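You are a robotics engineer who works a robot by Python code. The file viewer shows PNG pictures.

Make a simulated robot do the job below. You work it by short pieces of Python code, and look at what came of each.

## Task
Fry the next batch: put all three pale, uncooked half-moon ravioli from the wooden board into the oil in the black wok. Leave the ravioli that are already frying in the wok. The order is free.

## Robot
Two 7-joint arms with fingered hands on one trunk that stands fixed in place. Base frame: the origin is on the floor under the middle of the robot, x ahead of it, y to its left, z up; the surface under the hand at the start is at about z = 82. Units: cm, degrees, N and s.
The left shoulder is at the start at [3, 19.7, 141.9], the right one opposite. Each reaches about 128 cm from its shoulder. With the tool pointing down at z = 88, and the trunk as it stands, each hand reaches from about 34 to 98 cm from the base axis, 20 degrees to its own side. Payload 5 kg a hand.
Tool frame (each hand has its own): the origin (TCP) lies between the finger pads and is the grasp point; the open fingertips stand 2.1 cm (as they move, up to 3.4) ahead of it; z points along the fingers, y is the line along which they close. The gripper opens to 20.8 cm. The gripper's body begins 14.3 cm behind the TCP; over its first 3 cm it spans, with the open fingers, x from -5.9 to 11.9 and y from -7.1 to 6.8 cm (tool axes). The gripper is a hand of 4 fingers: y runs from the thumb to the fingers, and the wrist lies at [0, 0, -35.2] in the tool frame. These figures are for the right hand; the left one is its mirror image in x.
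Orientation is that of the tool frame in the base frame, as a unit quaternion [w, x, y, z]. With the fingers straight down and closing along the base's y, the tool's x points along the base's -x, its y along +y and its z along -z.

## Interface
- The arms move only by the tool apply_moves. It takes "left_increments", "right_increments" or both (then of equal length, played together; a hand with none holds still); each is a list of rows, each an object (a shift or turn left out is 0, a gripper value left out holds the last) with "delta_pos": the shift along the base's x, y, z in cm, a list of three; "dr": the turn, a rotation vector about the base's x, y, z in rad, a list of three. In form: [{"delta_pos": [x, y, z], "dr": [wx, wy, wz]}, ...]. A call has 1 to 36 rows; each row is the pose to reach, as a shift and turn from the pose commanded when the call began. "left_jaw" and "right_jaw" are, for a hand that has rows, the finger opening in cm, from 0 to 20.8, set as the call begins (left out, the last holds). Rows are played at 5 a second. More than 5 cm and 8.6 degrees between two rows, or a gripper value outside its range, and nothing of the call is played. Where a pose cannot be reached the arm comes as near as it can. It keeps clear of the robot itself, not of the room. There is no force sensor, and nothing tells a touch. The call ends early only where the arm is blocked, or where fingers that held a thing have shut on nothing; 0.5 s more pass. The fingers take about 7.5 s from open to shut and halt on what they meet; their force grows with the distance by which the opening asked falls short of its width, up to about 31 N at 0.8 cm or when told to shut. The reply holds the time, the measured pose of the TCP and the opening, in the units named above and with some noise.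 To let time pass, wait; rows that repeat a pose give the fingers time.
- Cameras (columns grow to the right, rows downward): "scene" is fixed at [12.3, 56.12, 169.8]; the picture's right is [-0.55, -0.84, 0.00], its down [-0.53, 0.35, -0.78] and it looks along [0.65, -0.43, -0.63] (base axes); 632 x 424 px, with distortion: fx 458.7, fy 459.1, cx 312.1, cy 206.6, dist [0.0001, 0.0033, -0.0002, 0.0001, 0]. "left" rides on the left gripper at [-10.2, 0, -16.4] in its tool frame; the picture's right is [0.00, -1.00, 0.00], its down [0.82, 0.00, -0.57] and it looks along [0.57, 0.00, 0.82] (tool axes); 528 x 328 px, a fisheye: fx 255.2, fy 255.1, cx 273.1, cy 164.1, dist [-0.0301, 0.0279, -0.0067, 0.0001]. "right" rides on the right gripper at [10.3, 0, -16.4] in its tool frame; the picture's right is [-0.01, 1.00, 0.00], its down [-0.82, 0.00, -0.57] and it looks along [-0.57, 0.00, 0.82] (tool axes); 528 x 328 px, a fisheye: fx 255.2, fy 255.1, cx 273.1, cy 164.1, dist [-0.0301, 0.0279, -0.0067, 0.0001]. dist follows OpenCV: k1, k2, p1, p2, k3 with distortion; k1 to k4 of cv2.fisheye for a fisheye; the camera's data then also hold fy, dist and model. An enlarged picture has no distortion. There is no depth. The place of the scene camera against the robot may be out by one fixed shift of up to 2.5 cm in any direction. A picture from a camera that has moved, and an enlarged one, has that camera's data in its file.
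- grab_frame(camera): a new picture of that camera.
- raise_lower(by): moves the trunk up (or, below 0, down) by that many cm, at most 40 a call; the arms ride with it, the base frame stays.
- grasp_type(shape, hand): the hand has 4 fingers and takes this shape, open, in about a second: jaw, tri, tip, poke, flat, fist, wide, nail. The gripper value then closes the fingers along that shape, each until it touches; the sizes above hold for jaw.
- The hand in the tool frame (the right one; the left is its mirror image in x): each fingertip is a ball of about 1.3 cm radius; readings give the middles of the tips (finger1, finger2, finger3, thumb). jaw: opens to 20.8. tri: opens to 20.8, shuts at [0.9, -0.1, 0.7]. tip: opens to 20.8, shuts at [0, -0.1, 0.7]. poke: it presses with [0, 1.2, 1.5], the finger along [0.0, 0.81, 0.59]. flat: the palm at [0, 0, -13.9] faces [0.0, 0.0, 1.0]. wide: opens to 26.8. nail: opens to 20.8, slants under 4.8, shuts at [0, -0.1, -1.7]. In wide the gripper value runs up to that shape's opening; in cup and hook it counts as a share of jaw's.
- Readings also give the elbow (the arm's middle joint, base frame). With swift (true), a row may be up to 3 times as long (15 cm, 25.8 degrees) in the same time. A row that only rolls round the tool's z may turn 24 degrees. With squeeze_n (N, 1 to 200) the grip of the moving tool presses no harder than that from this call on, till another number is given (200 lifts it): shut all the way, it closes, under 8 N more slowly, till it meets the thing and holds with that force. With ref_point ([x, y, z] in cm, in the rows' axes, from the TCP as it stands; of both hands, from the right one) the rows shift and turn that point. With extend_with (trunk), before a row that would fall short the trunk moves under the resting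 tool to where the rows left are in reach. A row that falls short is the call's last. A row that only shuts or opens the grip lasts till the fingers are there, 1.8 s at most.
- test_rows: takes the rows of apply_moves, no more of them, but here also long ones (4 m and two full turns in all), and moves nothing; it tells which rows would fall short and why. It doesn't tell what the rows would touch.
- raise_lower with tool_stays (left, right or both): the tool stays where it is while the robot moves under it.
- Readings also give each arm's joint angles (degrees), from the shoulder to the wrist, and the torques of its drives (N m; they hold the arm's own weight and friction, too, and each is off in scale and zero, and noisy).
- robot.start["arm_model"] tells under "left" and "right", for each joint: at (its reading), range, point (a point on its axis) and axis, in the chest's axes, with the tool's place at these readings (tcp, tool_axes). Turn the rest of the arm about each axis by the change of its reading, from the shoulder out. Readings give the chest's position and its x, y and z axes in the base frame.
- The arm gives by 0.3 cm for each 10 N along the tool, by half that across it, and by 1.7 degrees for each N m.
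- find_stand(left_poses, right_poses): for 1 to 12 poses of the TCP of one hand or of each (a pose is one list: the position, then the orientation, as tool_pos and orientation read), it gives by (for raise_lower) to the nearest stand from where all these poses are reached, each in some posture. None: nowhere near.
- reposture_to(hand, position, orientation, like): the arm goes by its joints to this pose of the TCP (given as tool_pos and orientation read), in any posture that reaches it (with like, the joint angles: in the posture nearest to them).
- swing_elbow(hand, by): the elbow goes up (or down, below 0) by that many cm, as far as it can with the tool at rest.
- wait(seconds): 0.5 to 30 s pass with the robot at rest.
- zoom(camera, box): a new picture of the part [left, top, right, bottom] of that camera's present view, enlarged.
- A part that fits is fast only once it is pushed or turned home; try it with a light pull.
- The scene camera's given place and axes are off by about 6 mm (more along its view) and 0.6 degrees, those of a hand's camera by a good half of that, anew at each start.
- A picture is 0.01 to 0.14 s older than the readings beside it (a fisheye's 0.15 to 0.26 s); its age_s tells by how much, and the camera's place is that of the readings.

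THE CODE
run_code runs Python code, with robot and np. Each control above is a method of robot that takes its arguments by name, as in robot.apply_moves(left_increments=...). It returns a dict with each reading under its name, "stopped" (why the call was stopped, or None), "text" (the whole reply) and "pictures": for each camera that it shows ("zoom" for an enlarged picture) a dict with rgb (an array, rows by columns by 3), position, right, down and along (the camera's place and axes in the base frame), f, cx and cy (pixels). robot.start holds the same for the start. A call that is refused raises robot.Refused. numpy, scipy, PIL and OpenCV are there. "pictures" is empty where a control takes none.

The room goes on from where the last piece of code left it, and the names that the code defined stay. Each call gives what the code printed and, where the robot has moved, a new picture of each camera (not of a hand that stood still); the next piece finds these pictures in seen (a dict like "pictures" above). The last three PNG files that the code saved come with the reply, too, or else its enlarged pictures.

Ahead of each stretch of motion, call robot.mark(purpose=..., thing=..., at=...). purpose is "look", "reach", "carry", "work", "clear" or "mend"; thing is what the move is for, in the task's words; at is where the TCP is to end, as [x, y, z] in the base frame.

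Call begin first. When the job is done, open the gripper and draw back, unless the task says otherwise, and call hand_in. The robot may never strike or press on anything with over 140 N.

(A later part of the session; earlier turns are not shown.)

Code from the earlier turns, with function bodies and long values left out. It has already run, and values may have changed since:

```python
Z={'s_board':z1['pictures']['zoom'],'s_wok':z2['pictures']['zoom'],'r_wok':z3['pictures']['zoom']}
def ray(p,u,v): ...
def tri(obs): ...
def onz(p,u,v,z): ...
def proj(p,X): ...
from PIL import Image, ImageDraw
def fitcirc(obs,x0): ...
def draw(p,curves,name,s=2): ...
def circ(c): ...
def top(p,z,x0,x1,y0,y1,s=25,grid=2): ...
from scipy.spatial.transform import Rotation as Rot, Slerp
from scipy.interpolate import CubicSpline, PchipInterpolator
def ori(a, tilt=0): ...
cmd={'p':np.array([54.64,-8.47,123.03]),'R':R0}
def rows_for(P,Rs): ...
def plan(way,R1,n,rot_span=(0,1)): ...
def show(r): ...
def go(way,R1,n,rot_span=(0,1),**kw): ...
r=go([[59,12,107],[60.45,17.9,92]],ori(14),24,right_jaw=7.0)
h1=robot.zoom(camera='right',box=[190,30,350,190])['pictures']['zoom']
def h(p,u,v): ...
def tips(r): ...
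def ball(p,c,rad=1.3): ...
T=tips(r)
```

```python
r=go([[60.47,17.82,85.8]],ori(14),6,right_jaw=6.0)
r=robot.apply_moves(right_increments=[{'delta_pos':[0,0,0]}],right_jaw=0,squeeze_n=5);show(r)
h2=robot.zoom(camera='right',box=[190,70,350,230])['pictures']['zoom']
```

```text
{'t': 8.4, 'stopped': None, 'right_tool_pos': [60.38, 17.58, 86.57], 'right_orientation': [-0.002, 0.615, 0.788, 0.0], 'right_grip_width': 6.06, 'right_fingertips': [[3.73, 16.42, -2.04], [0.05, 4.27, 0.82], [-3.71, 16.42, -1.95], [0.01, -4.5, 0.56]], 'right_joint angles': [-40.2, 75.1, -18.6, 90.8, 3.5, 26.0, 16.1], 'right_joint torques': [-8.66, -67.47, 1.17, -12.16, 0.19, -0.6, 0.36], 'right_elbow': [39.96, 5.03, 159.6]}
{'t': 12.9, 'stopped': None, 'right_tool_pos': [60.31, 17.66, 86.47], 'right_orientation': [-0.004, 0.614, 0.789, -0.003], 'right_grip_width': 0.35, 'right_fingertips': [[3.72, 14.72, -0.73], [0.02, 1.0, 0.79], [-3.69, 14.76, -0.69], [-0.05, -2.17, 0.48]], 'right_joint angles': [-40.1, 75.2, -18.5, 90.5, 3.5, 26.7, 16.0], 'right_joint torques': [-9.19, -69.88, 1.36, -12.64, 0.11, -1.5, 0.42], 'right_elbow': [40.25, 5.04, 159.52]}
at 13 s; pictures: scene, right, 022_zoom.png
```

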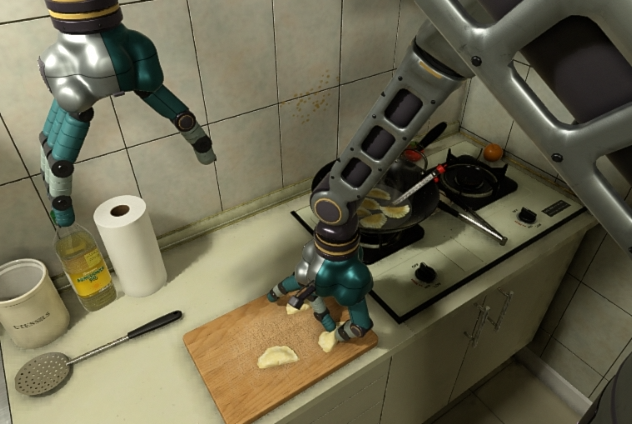

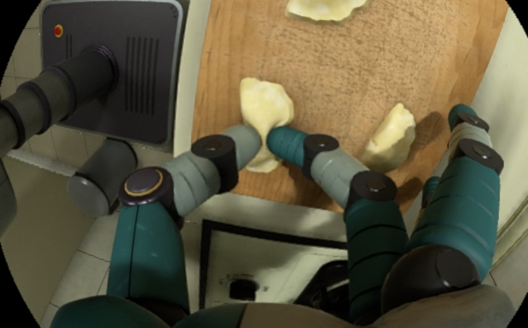

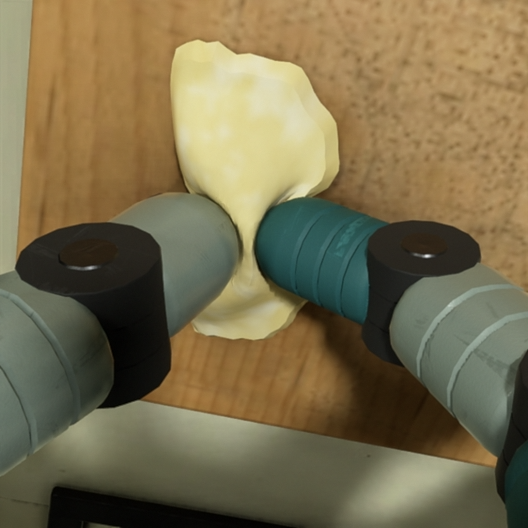

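```python
robot.mark(purpose='mend',thing='uncooked raviolo, pinched too deep',at=[60.47,17.82,86.5])
r=go([[60.47,17.82,86.45]],ori(14),5,right_jaw=2.8)
h2=robot.zoom(camera='right',box=[190,70,350,230])['pictures']['zoom']
s2=robot.zoom(camera='scene',box=[295,305,375,360])['pictures']['zoom']
```

```text
{'t': 14.9, 'stopped': None, 'right_tool_pos': [60.13, 17.58, 86.66], 'right_orientation': [-0.002, 0.615, 0.789, 0.001], 'right_grip_width': 2.75, 'right_fingertips': [[3.73, 16.46, -2.01], [-0.02, 2.66, 0.79], [-3.72, 16.45, -1.94], [0.03, -3.02, 0.62]], 'right_joint angles': [-40.4, 74.7, -18.6, 91.4, 3.5, 25.7, 16.2], 'right_joint torques': [-11.99, -81.62, 1.48, -15.54, 0.27, -0.47, 0.44], 'right_elbow': [39.86, 5.18, 160.08]}
at 15 s; pictures: scene, right, 025_zoom.png, 026_zoom.png
```

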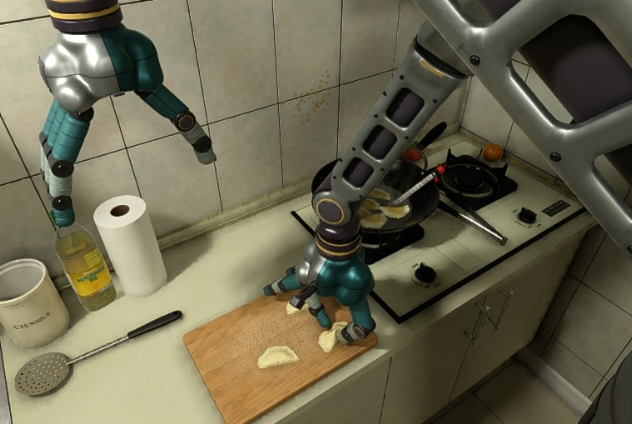

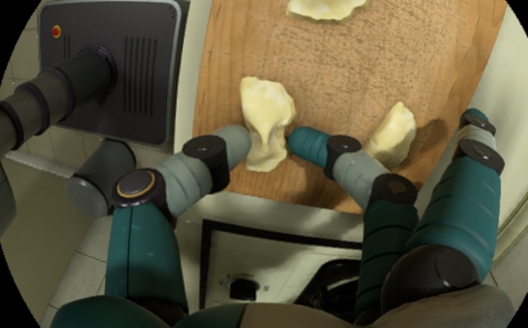

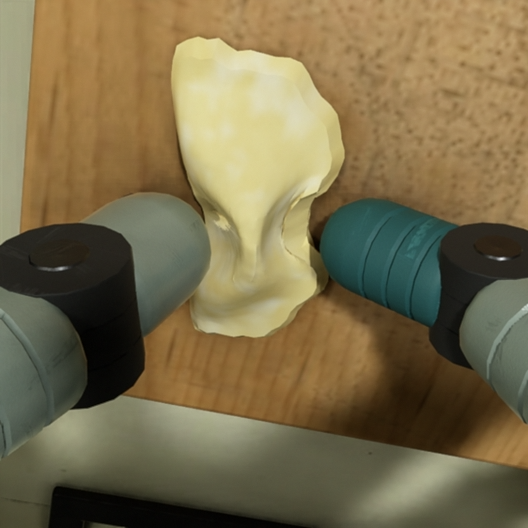

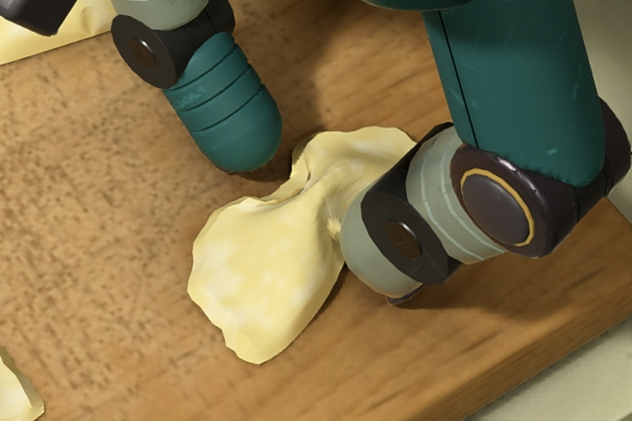

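```python
r=robot.apply_moves(right_increments=[{'delta_pos':[0,0,0]}],right_jaw=0.7,squeeze_n=2);show(r)
h2=robot.zoom(camera='right',box=[190,70,350,230])['pictures']['zoom']
robot.mark(purpose='carry',thing='uncooked raviolo into the oil in the wok',at=[90.3,-9.5,93.6])
r=go([[60.47,17.82,90]],ori(14),6)
h3=robot.zoom(camera='right',box=[190,70,350,230])['pictures']['zoom']
s2=robot.zoom(camera='scene',box=[290,295,380,360])['pictures']['zoom']
```

```text
{'t': 16.4, 'stopped': None, 'right_tool_pos': [60.13, 17.58, 86.65], 'right_orientation': [-0.002, 0.615, 0.789, 0.001], 'right_grip_width': 1.08, 'right_fingertips': [[3.71, 15.28, -1.14], [-0.01, 1.57, 0.88], [-3.66, 15.36, -1.05], [0.04, -2.0, 0.47]], 'right_joint angles': [-40.4, 74.8, -18.6, 91.4, 3.5, 25.8, 16.2], 'right_joint torques': [-12.62, -81.45, 1.7, -15.25, 0.41, -0.61, 0.42], 'right_elbow': [39.86, 5.18, 160.08]}
{'t': 18.1, 'stopped': None, 'right_tool_pos': [60.15, 17.65, 90.14], 'right_orientation': [0.0, 0.616, 0.788, -0.002], 'right_grip_width': 0.87, 'right_fingertips': [[3.73, 16.23, -1.82], [-0.01, 1.57, 0.88], [-3.73, 16.17, -1.81], [0.0, -1.82, 0.49]], 'right_joint angles': [-41.9, 71.5, -19.2, 93.1, 3.3, 27.9, 16.7], 'right_joint torques': [-11.92, -80.5, 2.15, -15.07, 0.28, -0.25, 0.37], 'right_elbow': [38.67, 4.56, 162.66]}
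at 18 s; pictures: scene, right, 029_zoom.png, 031_zoom.png, 032_zoom.png
```

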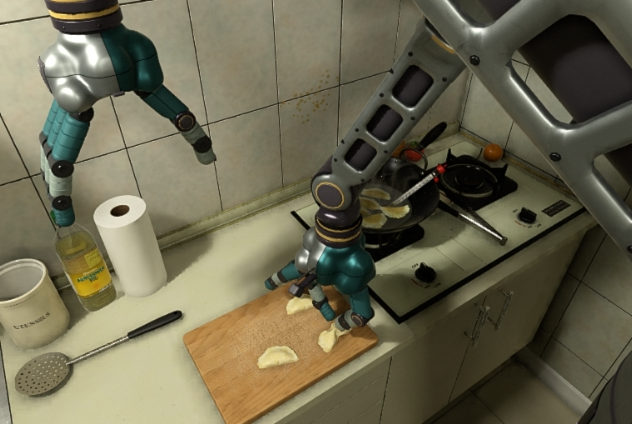

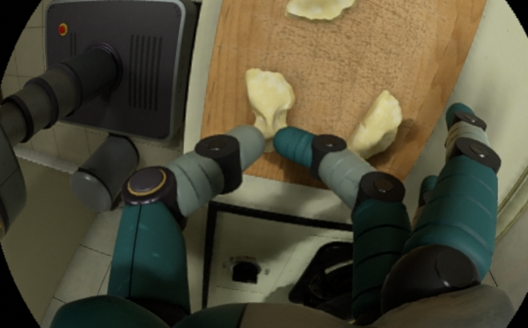

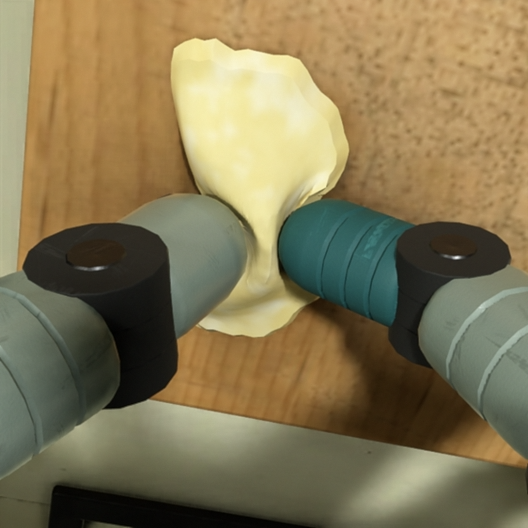

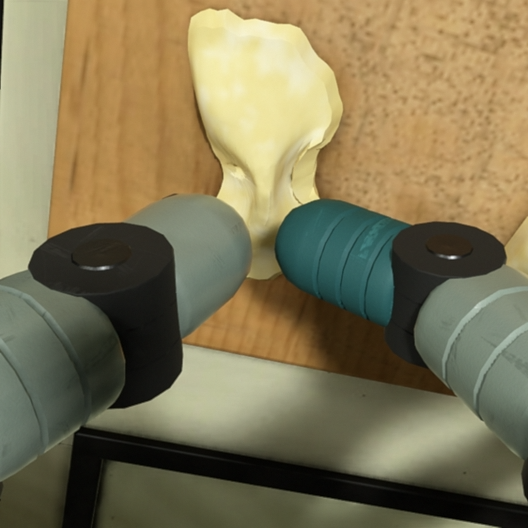

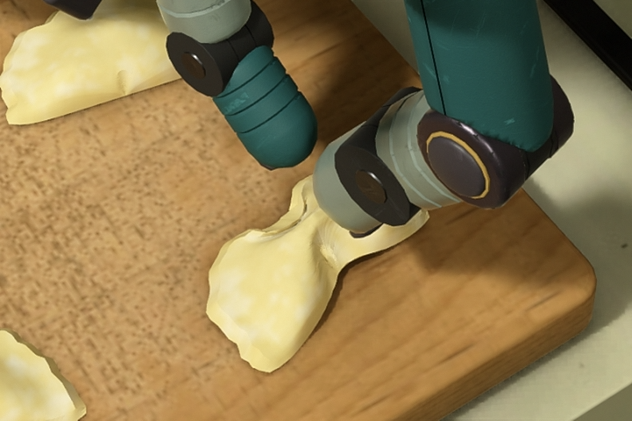

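```python
s3=robot.zoom(camera='scene',box=[305,295,375,355])['pictures']['zoom']
l3=robot.zoom(camera='left',box=[345,70,435,160])['pictures']['zoom']
T=tips(r);print(T)
def fix(p):
    p=dict(p);p['position']=p['position']+np.array([-0.65,-1.0,0]);return p
s3=fix(s3)
draw(s3,[(ball(s3,T[1]),'red'),(ball(s3,T[3]),'red')],'a.png')
draw(l3,[(ball(l3,T[1]),'red'),(ball(l3,T[3]),'red')],'b.png')
h4=robot.zoom(camera='right',box=[110,50,400,240])['pictures']['zoom']
draw(h4,[(ball(h4,T[1]),'red'),(ball(h4,T[3]),'red')],'c.png')
```

```text
[[75.00406196 25.19311822 91.89966214]
 [61.6738121  18.01649989 89.25508503]
 [76.74661469 17.93924087 91.90822528]
 [58.38262154 17.20913275 89.65573824]]
at 18 s; pictures: a.png, b.png, c.png
```

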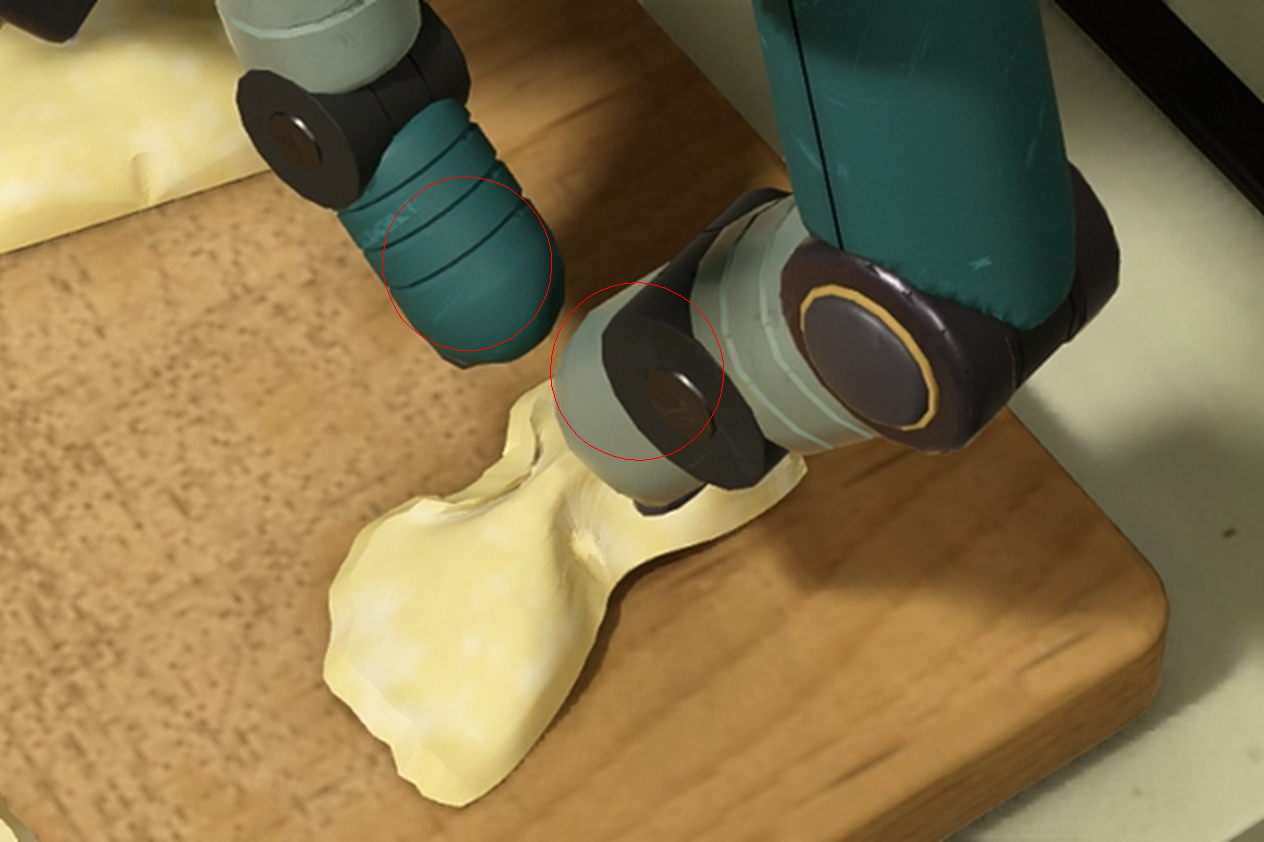

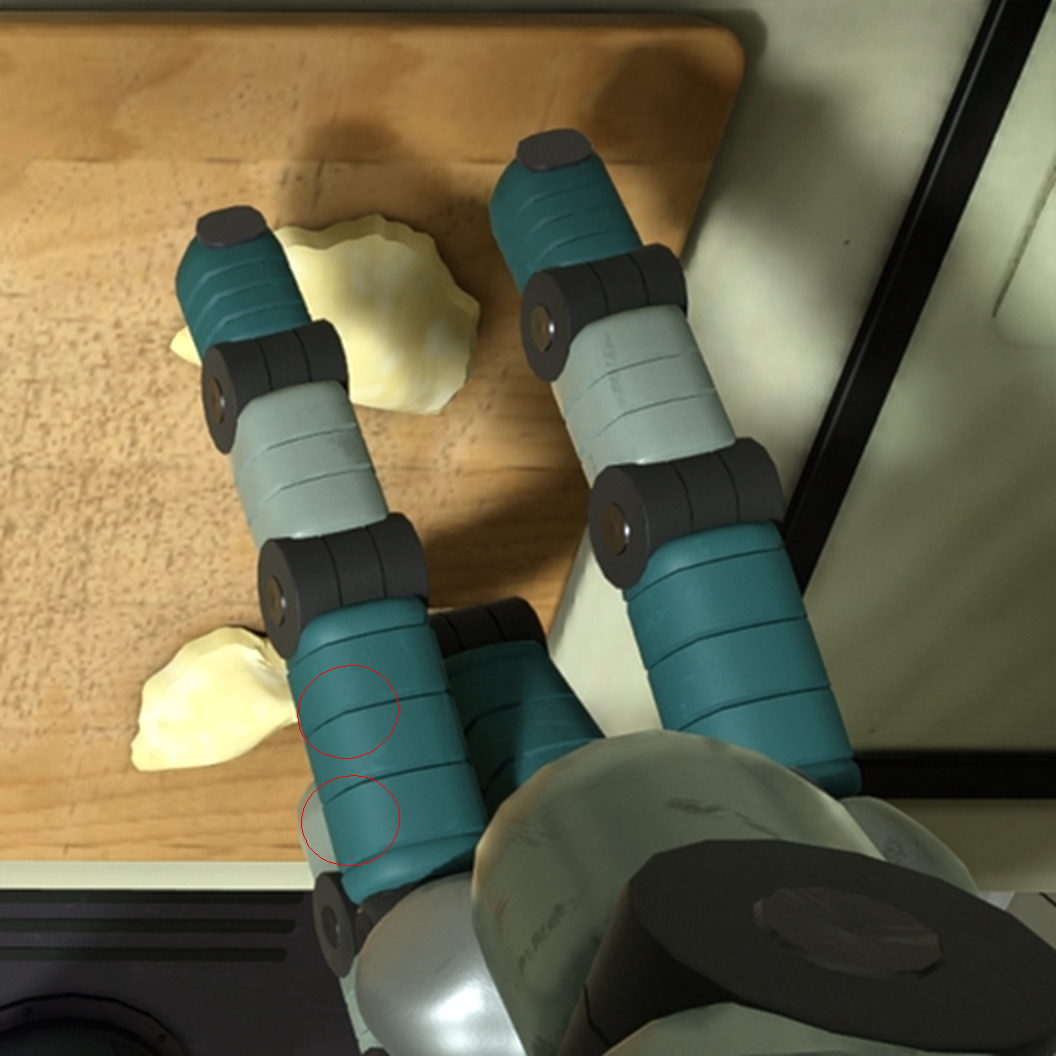

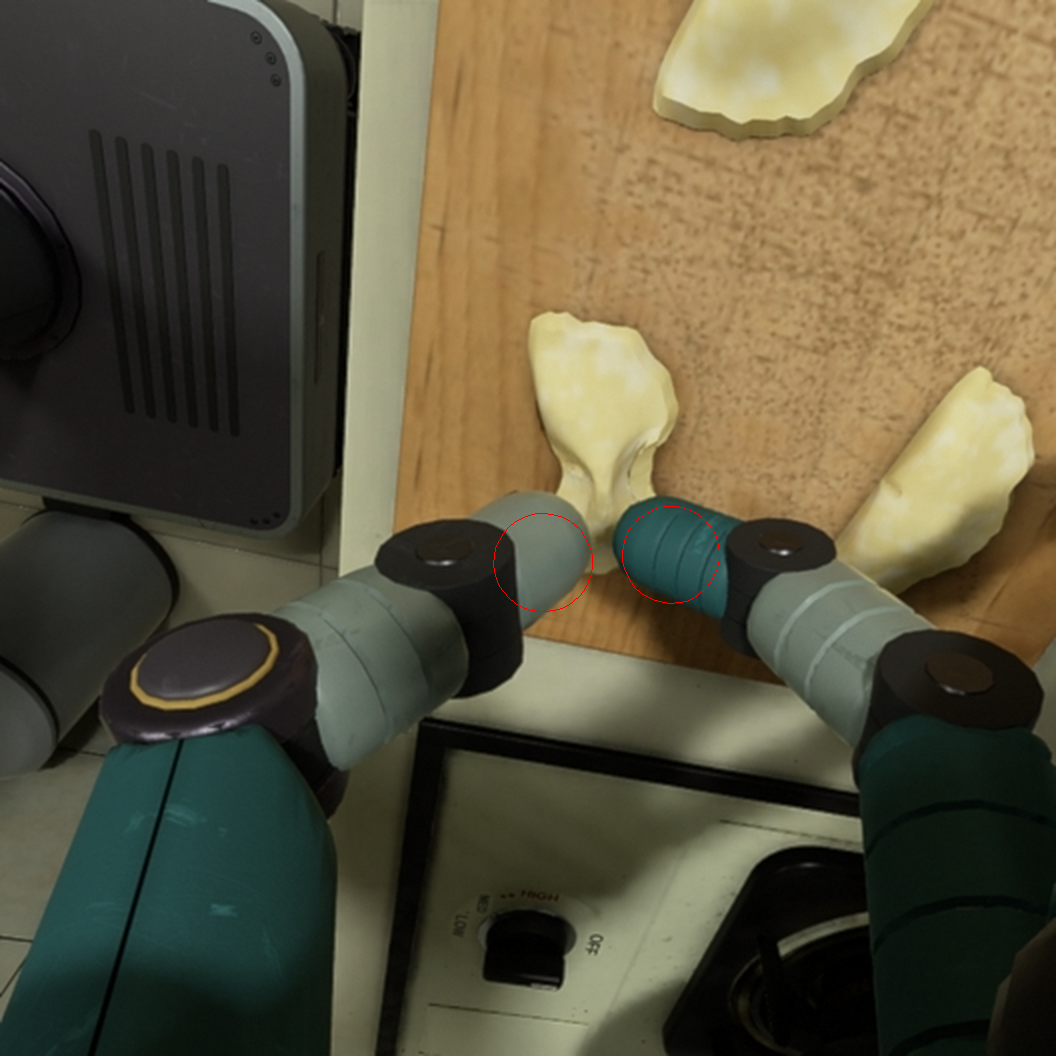

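```python
robot.mark(purpose='mend',thing='uncooked raviolo that stayed on the board',at=[60.1,17.6,84.3])
r=robot.grasp_type(shape='nail',hand='right');show(r)
n=int(np.clip(np.ceil(abs(r['right_grip_width']-4.7)/20.8*7.5*5)-1,4,30))
r=go([[60.25,17.78,89.0]],ori(14),n,right_jaw=4.7,squeeze_n=200)
def looks(r,sbox,hbox=[170,80,380,260]):
    T=tips(r)
    s=fix(robot.zoom(camera='scene',box=sbox)['pictures']['zoom']);hh=robot.zoom(camera='right',box=hbox)['pictures']['zoom']
    draw(s,[([T[1]],'red'),([T[3]],'red')],'a.png');draw(hh,[([T[1]],'red'),([T[3]],'red')],'b.png');return s,hh
s3,h4=looks(r,[295,285,385,360])
```

```text
{'t': 19.0, 'stopped': None, 'right_tool_pos': [60.13, 17.65, 90.11], 'right_orientation': [0.0, 0.616, 0.788, -0.002], 'right_grip_width': 19.4, 'right_fingertips': [[3.77, 16.39, -1.96], [0.02, 11.21, 1.0], [-3.65, 16.4, -1.89], [-0.03, -11.27, 0.92]], 'right_joint angles': [-41.9, 71.6, -19.2, 93.0, 3.3, 28.0, 16.7], 'right_joint torques': [-11.77, -80.99, 1.86, -15.02, 0.3, -0.47, 0.36], 'right_elbow': [38.67, 4.56, 162.66]}
{'t': 27.3, 'stopped': None, 'right_tool_pos': [60.0, 17.72, 89.25], 'right_orientation': [0.0, 0.616, 0.788, -0.002], 'right_grip_width': 4.7, 'right_fingertips': [[3.76, 16.4, -2.01], [0.01, 3.59, -1.66], [-3.71, 16.15, -1.66], [0.0, -3.94, -1.82]], 'right_joint angles': [-41.7, 72.4, -19.0, 92.7, 3.3, 27.4, 16.8], 'right_joint torques': [-12.35, -80.71, 1.36, -15.34, 0.27, -0.55, 0.29], 'right_elbow': [38.76, 4.76, 162.12]}
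at 27 s; pictures: scene, right, a.png, b.png
```

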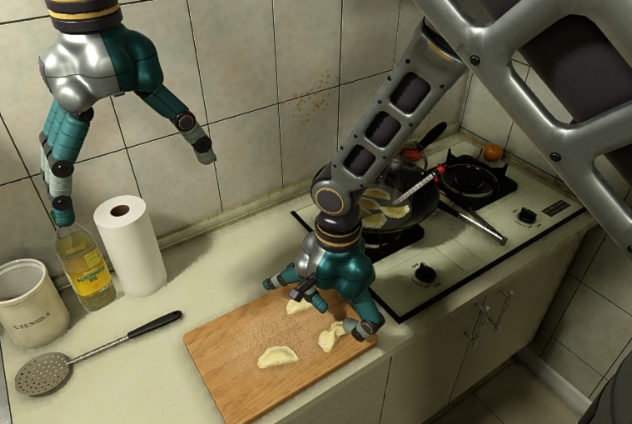

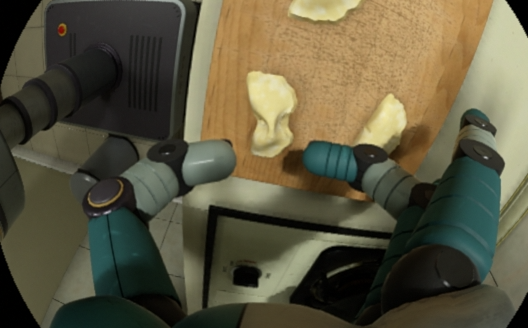

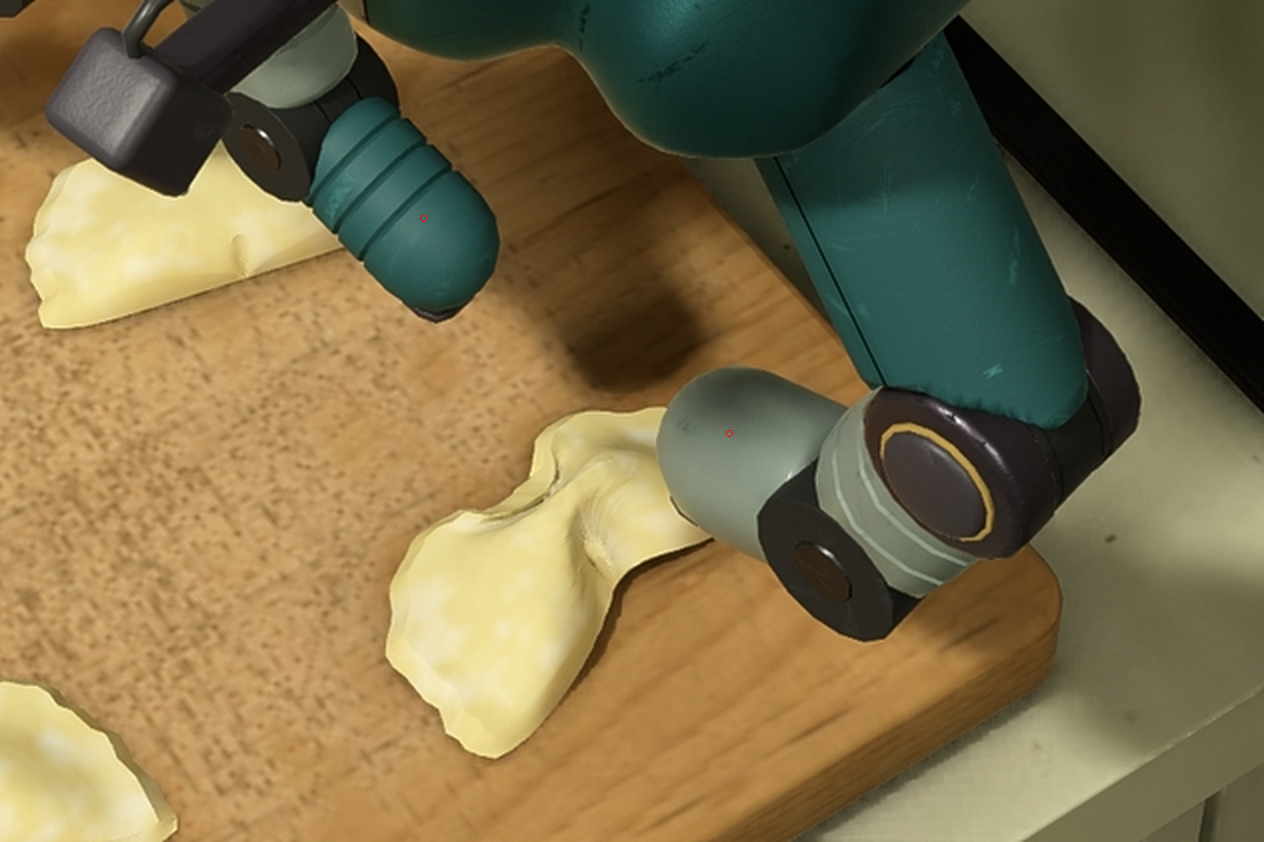

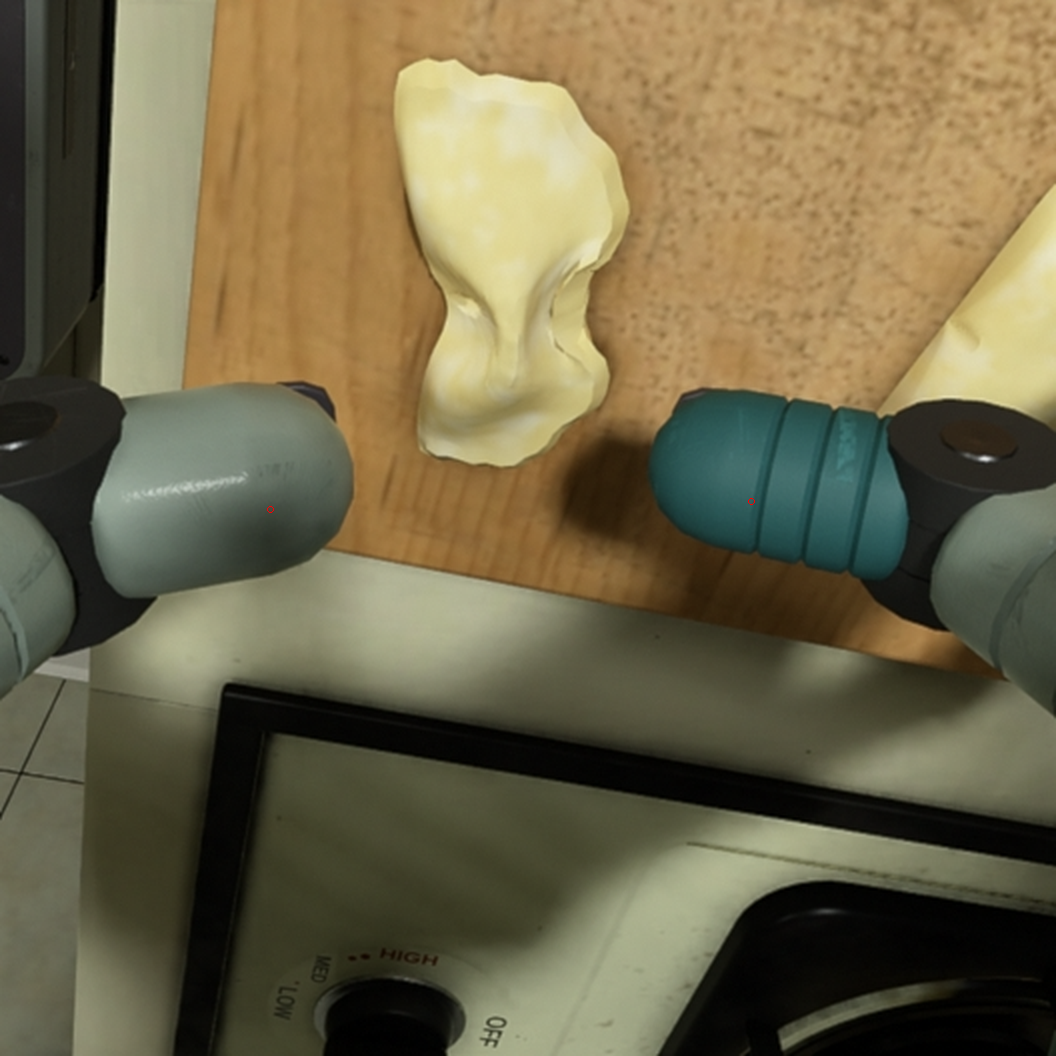

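```python
for uv in [(447,305),(588,310),(425,60),(500,466),(405,72),(428,455)]:
    print(onz(*h(h4,*uv),83.85).round(2))
print(tips(r).round(2))
Image.fromarray(top(h4,83.85,54,67,11,25,60,1)).save('b.png')
```

```text
[58.47 17.39 83.85]
[61.35 17.99 83.85]
[57.08 22.1  83.85]
[60.46 13.75 83.85]
[56.76 21.8  83.85]
[58.81 13.65 83.85]
[[75.01 25.33 91.2 ]
 [63.49 18.6  90.9 ]
 [76.57 18.02 90.87]
 [56.18 16.77 91.08]]
at 27 s; pictures: b.png
```

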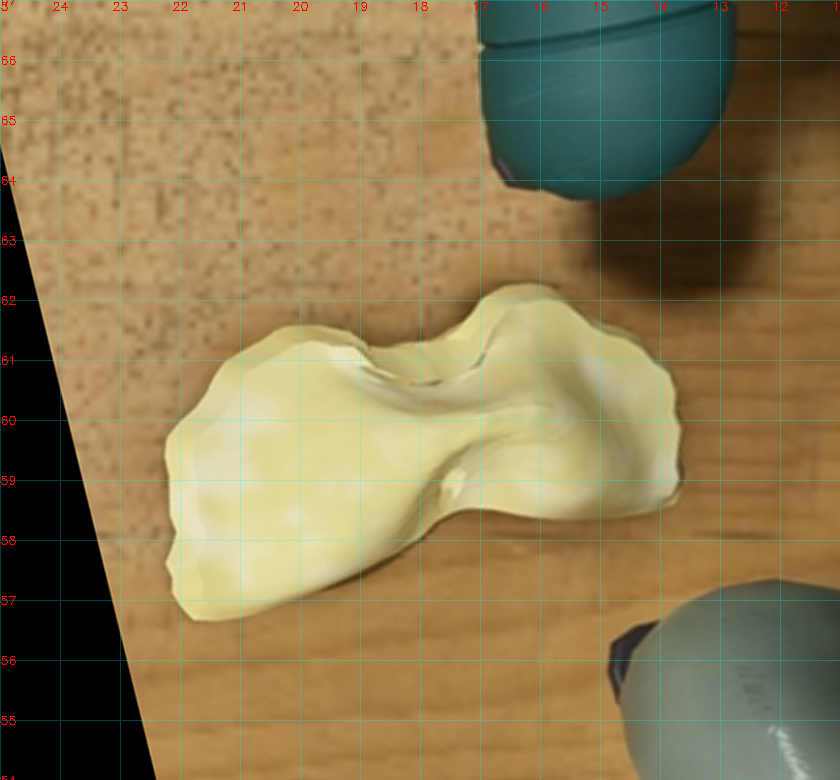

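```python
r=go([[60.33,17.72,83.9]],ori(14),7,right_jaw=3.7)
s3,h4=looks(r,[285,290,375,365])
```

```text
{'t': 29.2, 'stopped': None, 'right_tool_pos': [60.18, 17.61, 83.97], 'right_orientation': [0.0, 0.616, 0.788, -0.002], 'right_grip_width': 3.69, 'right_fingertips': [[3.76, 16.4, -2.01], [0.02, 3.04, -1.5], [-3.69, 16.51, -2.02], [0.01, -3.36, -1.89]], 'right_joint angles': [-39.7, 77.5, -18.4, 89.8, 3.3, 24.8, 16.6], 'right_joint torques': [-12.66, -82.92, 1.87, -14.05, 0.33, -0.55, 0.35], 'right_elbow': [40.57, 5.57, 158.01]}
at 29 s; pictures: scene, right, a.png, b.png
```

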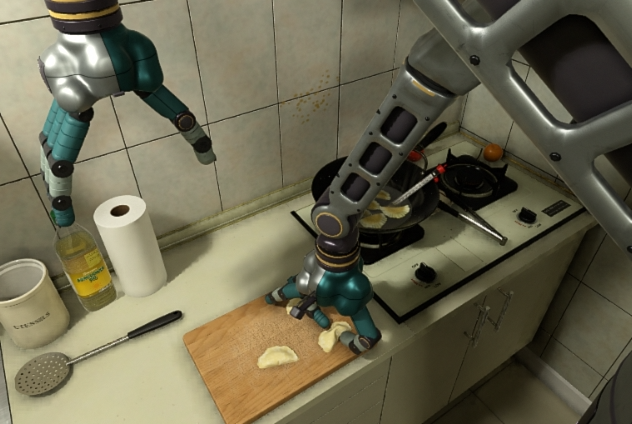

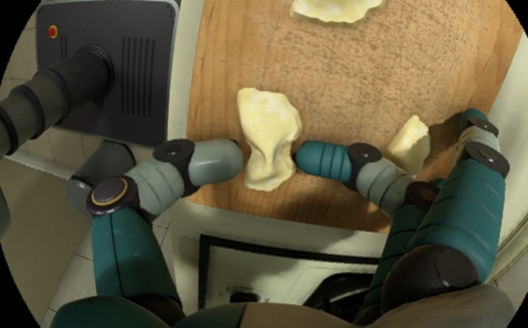

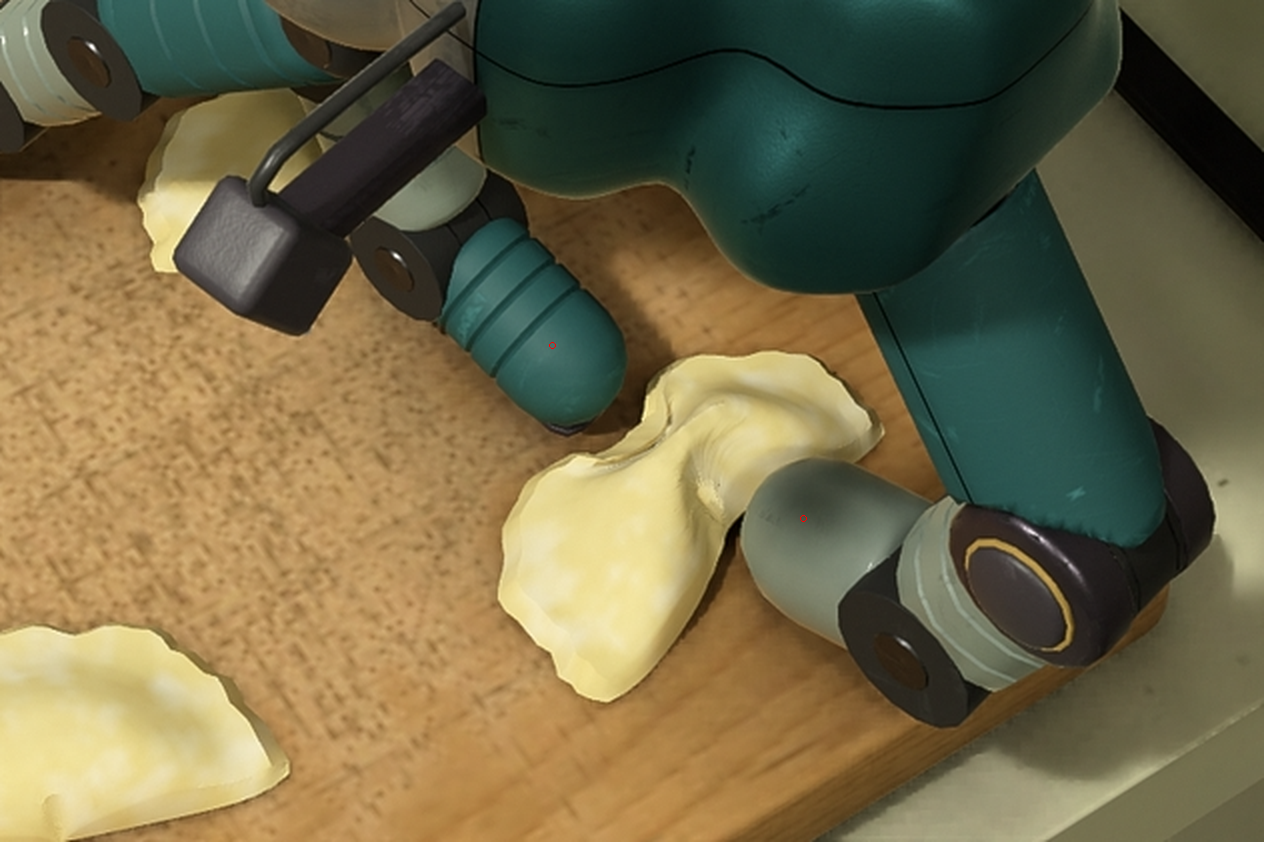

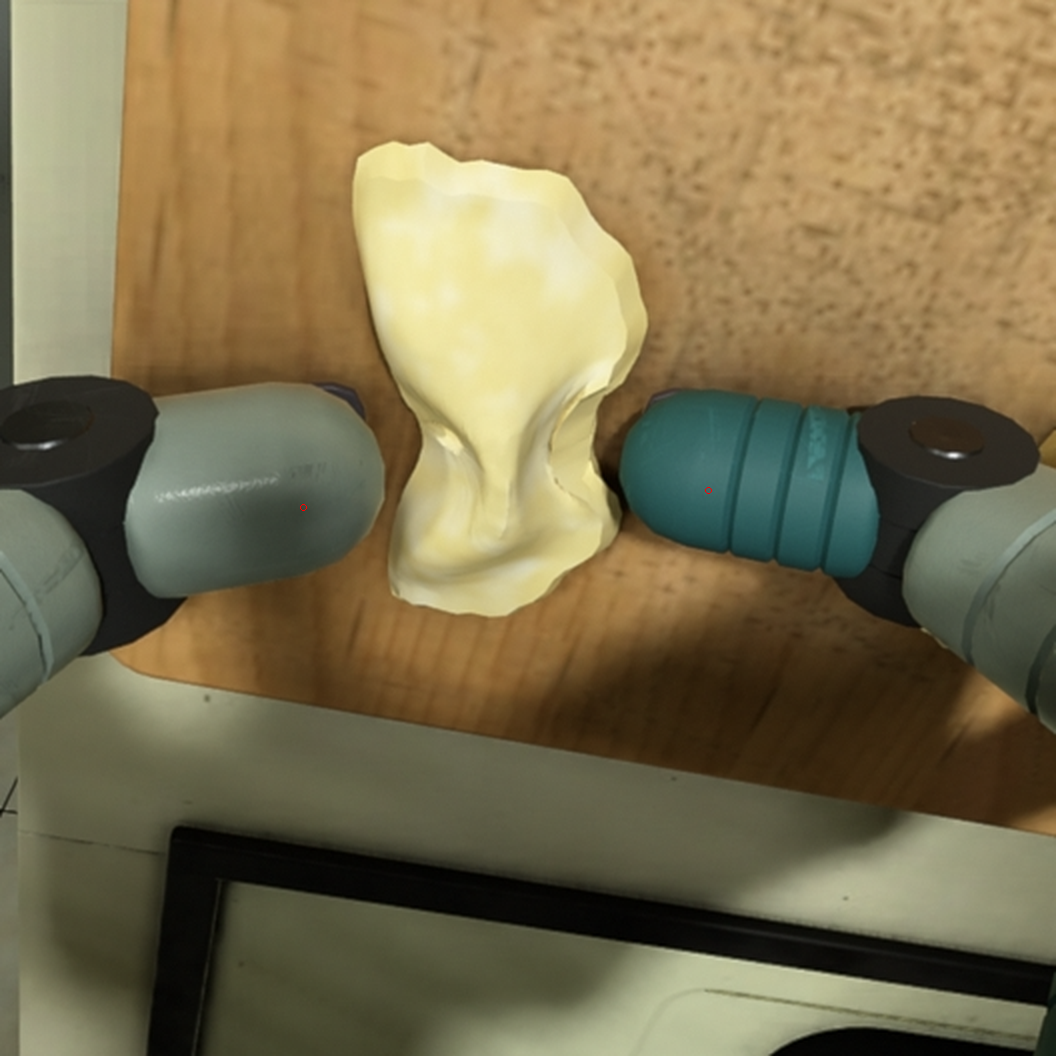

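```python
r=go([[60.33,17.72,83.65]],ori(14),1)
r=robot.apply_moves(right_increments=[{'delta_pos':[0,0,0]}],right_jaw=0.8,squeeze_n=5);show(r)
s3,h4=looks(r,[285,290,375,365])
```

```text
{'t': 29.7, 'stopped': None, 'right_tool_pos': [60.25, 17.58, 83.87], 'right_orientation': [0.0, 0.616, 0.788, -0.002], 'right_grip_width': 3.73, 'right_fingertips': [[3.76, 16.4, -2.01], [-0.07, 3.17, -1.6], [-3.76, 16.3, -2.02], [0.01, -3.36, -1.89]], 'right_joint angles': [-39.7, 77.6, -18.5, 89.6, 3.3, 24.8, 16.6], 'right_joint torques': [-11.49, -80.0, 2.86, -14.23, 0.32, -0.56, 0.28], 'right_elbow': [40.44, 5.75, 157.74]}
{'t': 31.2, 'stopped': None, 'right_tool_pos': [60.45, 17.67, 84.01], 'right_orientation': [0.005, 0.616, 0.788, 0.005], 'right_grip_width': 1.01, 'right_fingertips': [[3.7, 15.37, -1.1], [-0.04, 1.61, -1.72], [-3.68, 15.42, -1.14], [0.0, -2.06, -1.84]], 'right_joint angles': [-40.0, 77.4, -18.6, 90.3, 3.3, 23.5, 16.8], 'right_joint torques': [-11.23, -74.96, 2.66, -10.99, 0.41, 0.92, 0.44], 'right_elbow': [40.5, 5.98, 158.15]}
at 31 s; pictures: scene, right, a.png, b.png
```

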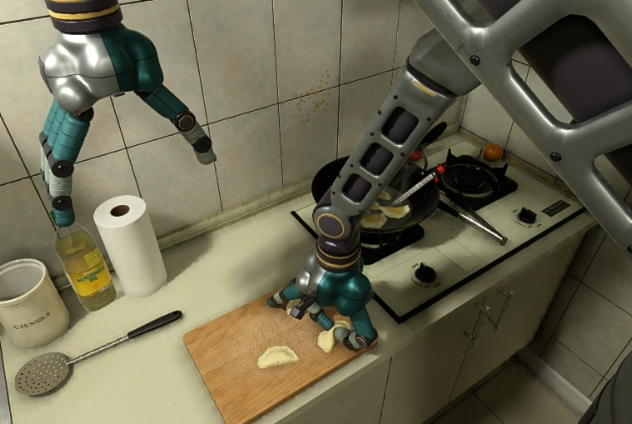

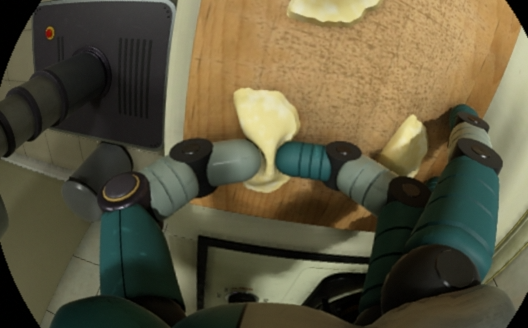

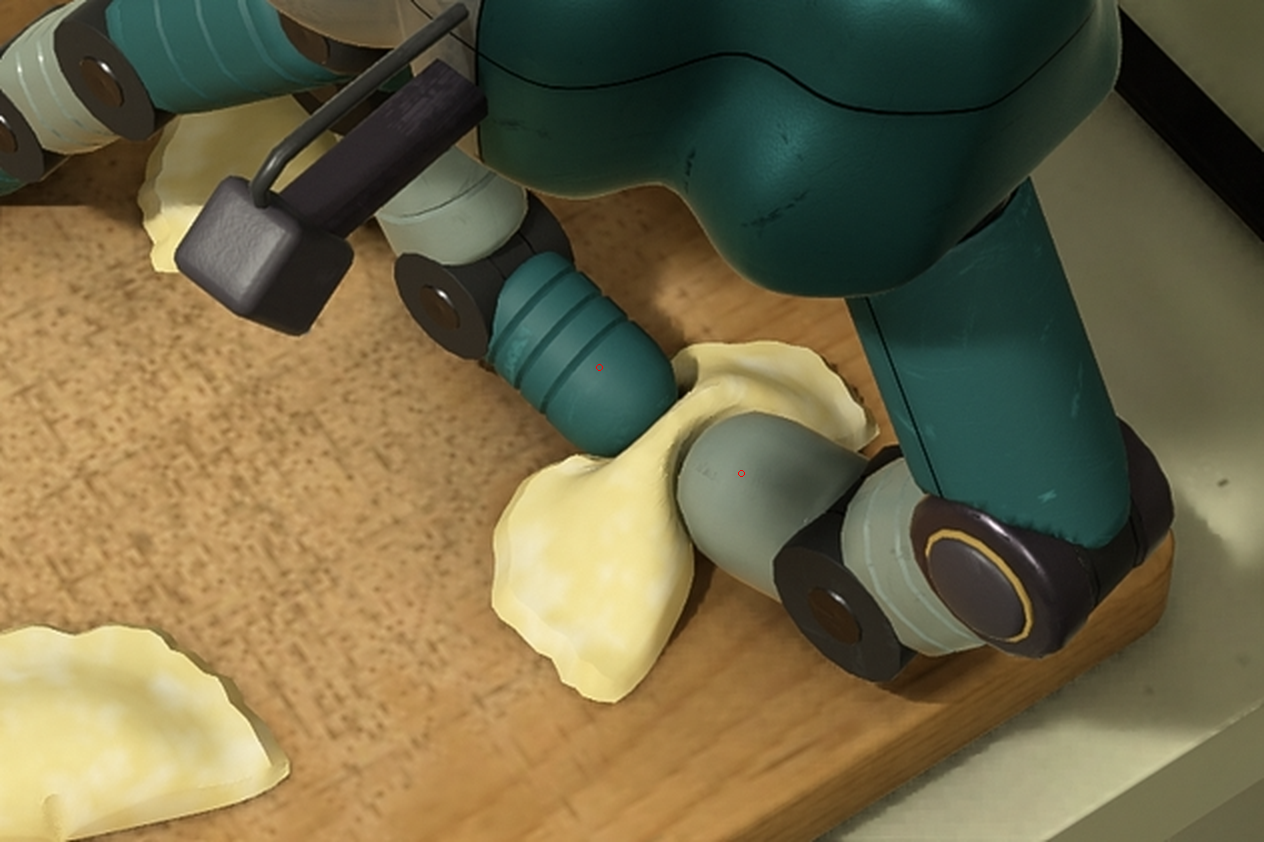

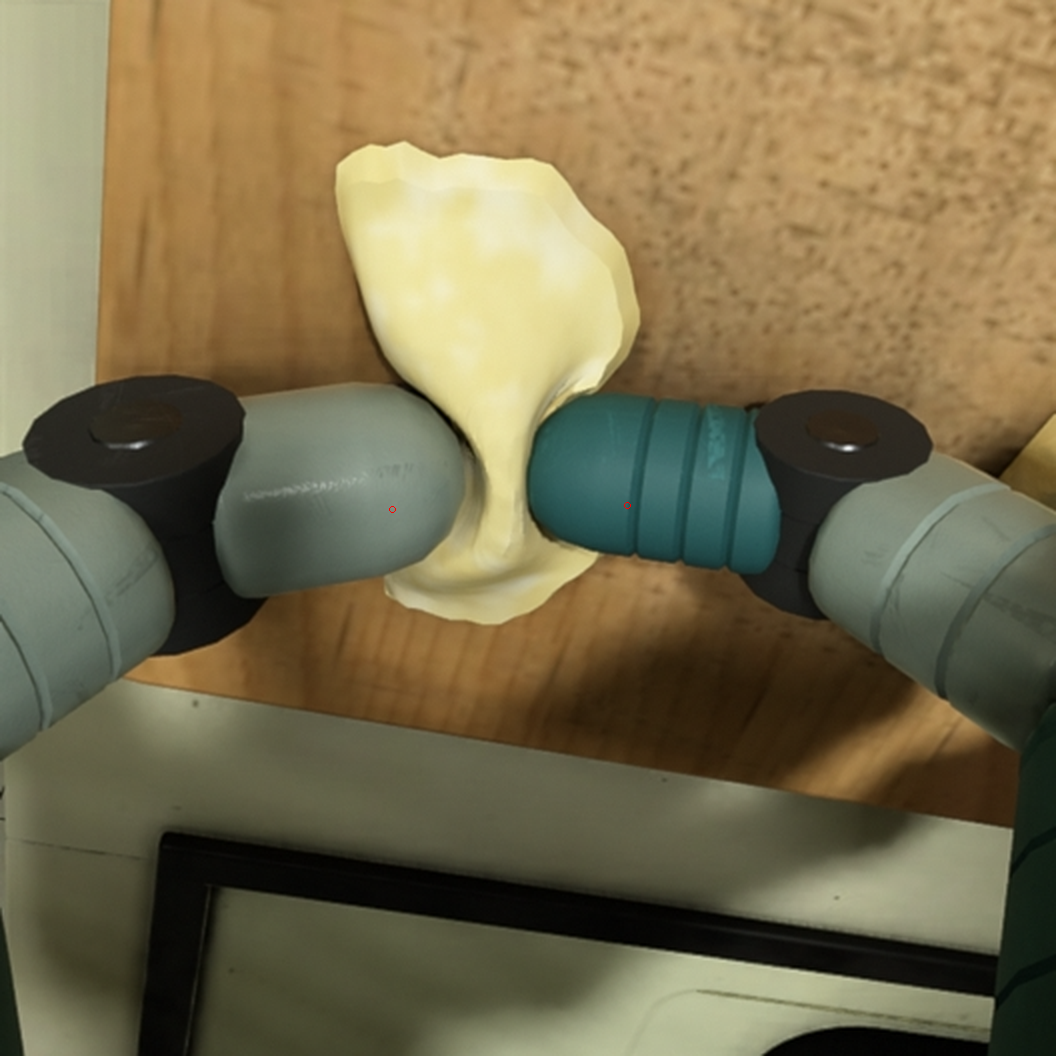

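```python
robot.mark(purpose='carry',thing='uncooked raviolo into the oil in the wok',at=[90.0,-9.5,91.8])
r=go([[60.33,17.72,88]],ori(14),7)
s3,h4=looks(r,[285,285,375,360])
```

```text
{'t': 33.2, 'stopped': None, 'right_tool_pos': [59.98, 17.59, 88.02], 'right_orientation': [0.0, 0.615, 0.788, -0.002], 'right_grip_width': 0.67, 'right_fingertips': [[3.61, 15.68, -1.26], [-0.06, 1.53, -1.47], [-3.74, 15.88, -1.52], [0.0, -1.96, -1.76]], 'right_joint angles': [-41.2, 73.5, -18.8, 92.1, 3.1, 26.7, 16.9], 'right_joint torques': [-12.5, -81.28, 2.77, -15.05, 0.38, -0.35, 0.2], 'right_elbow': [39.13, 5.07, 161.12]}
at 33 s; pictures: scene, right, a.png, b.png
```

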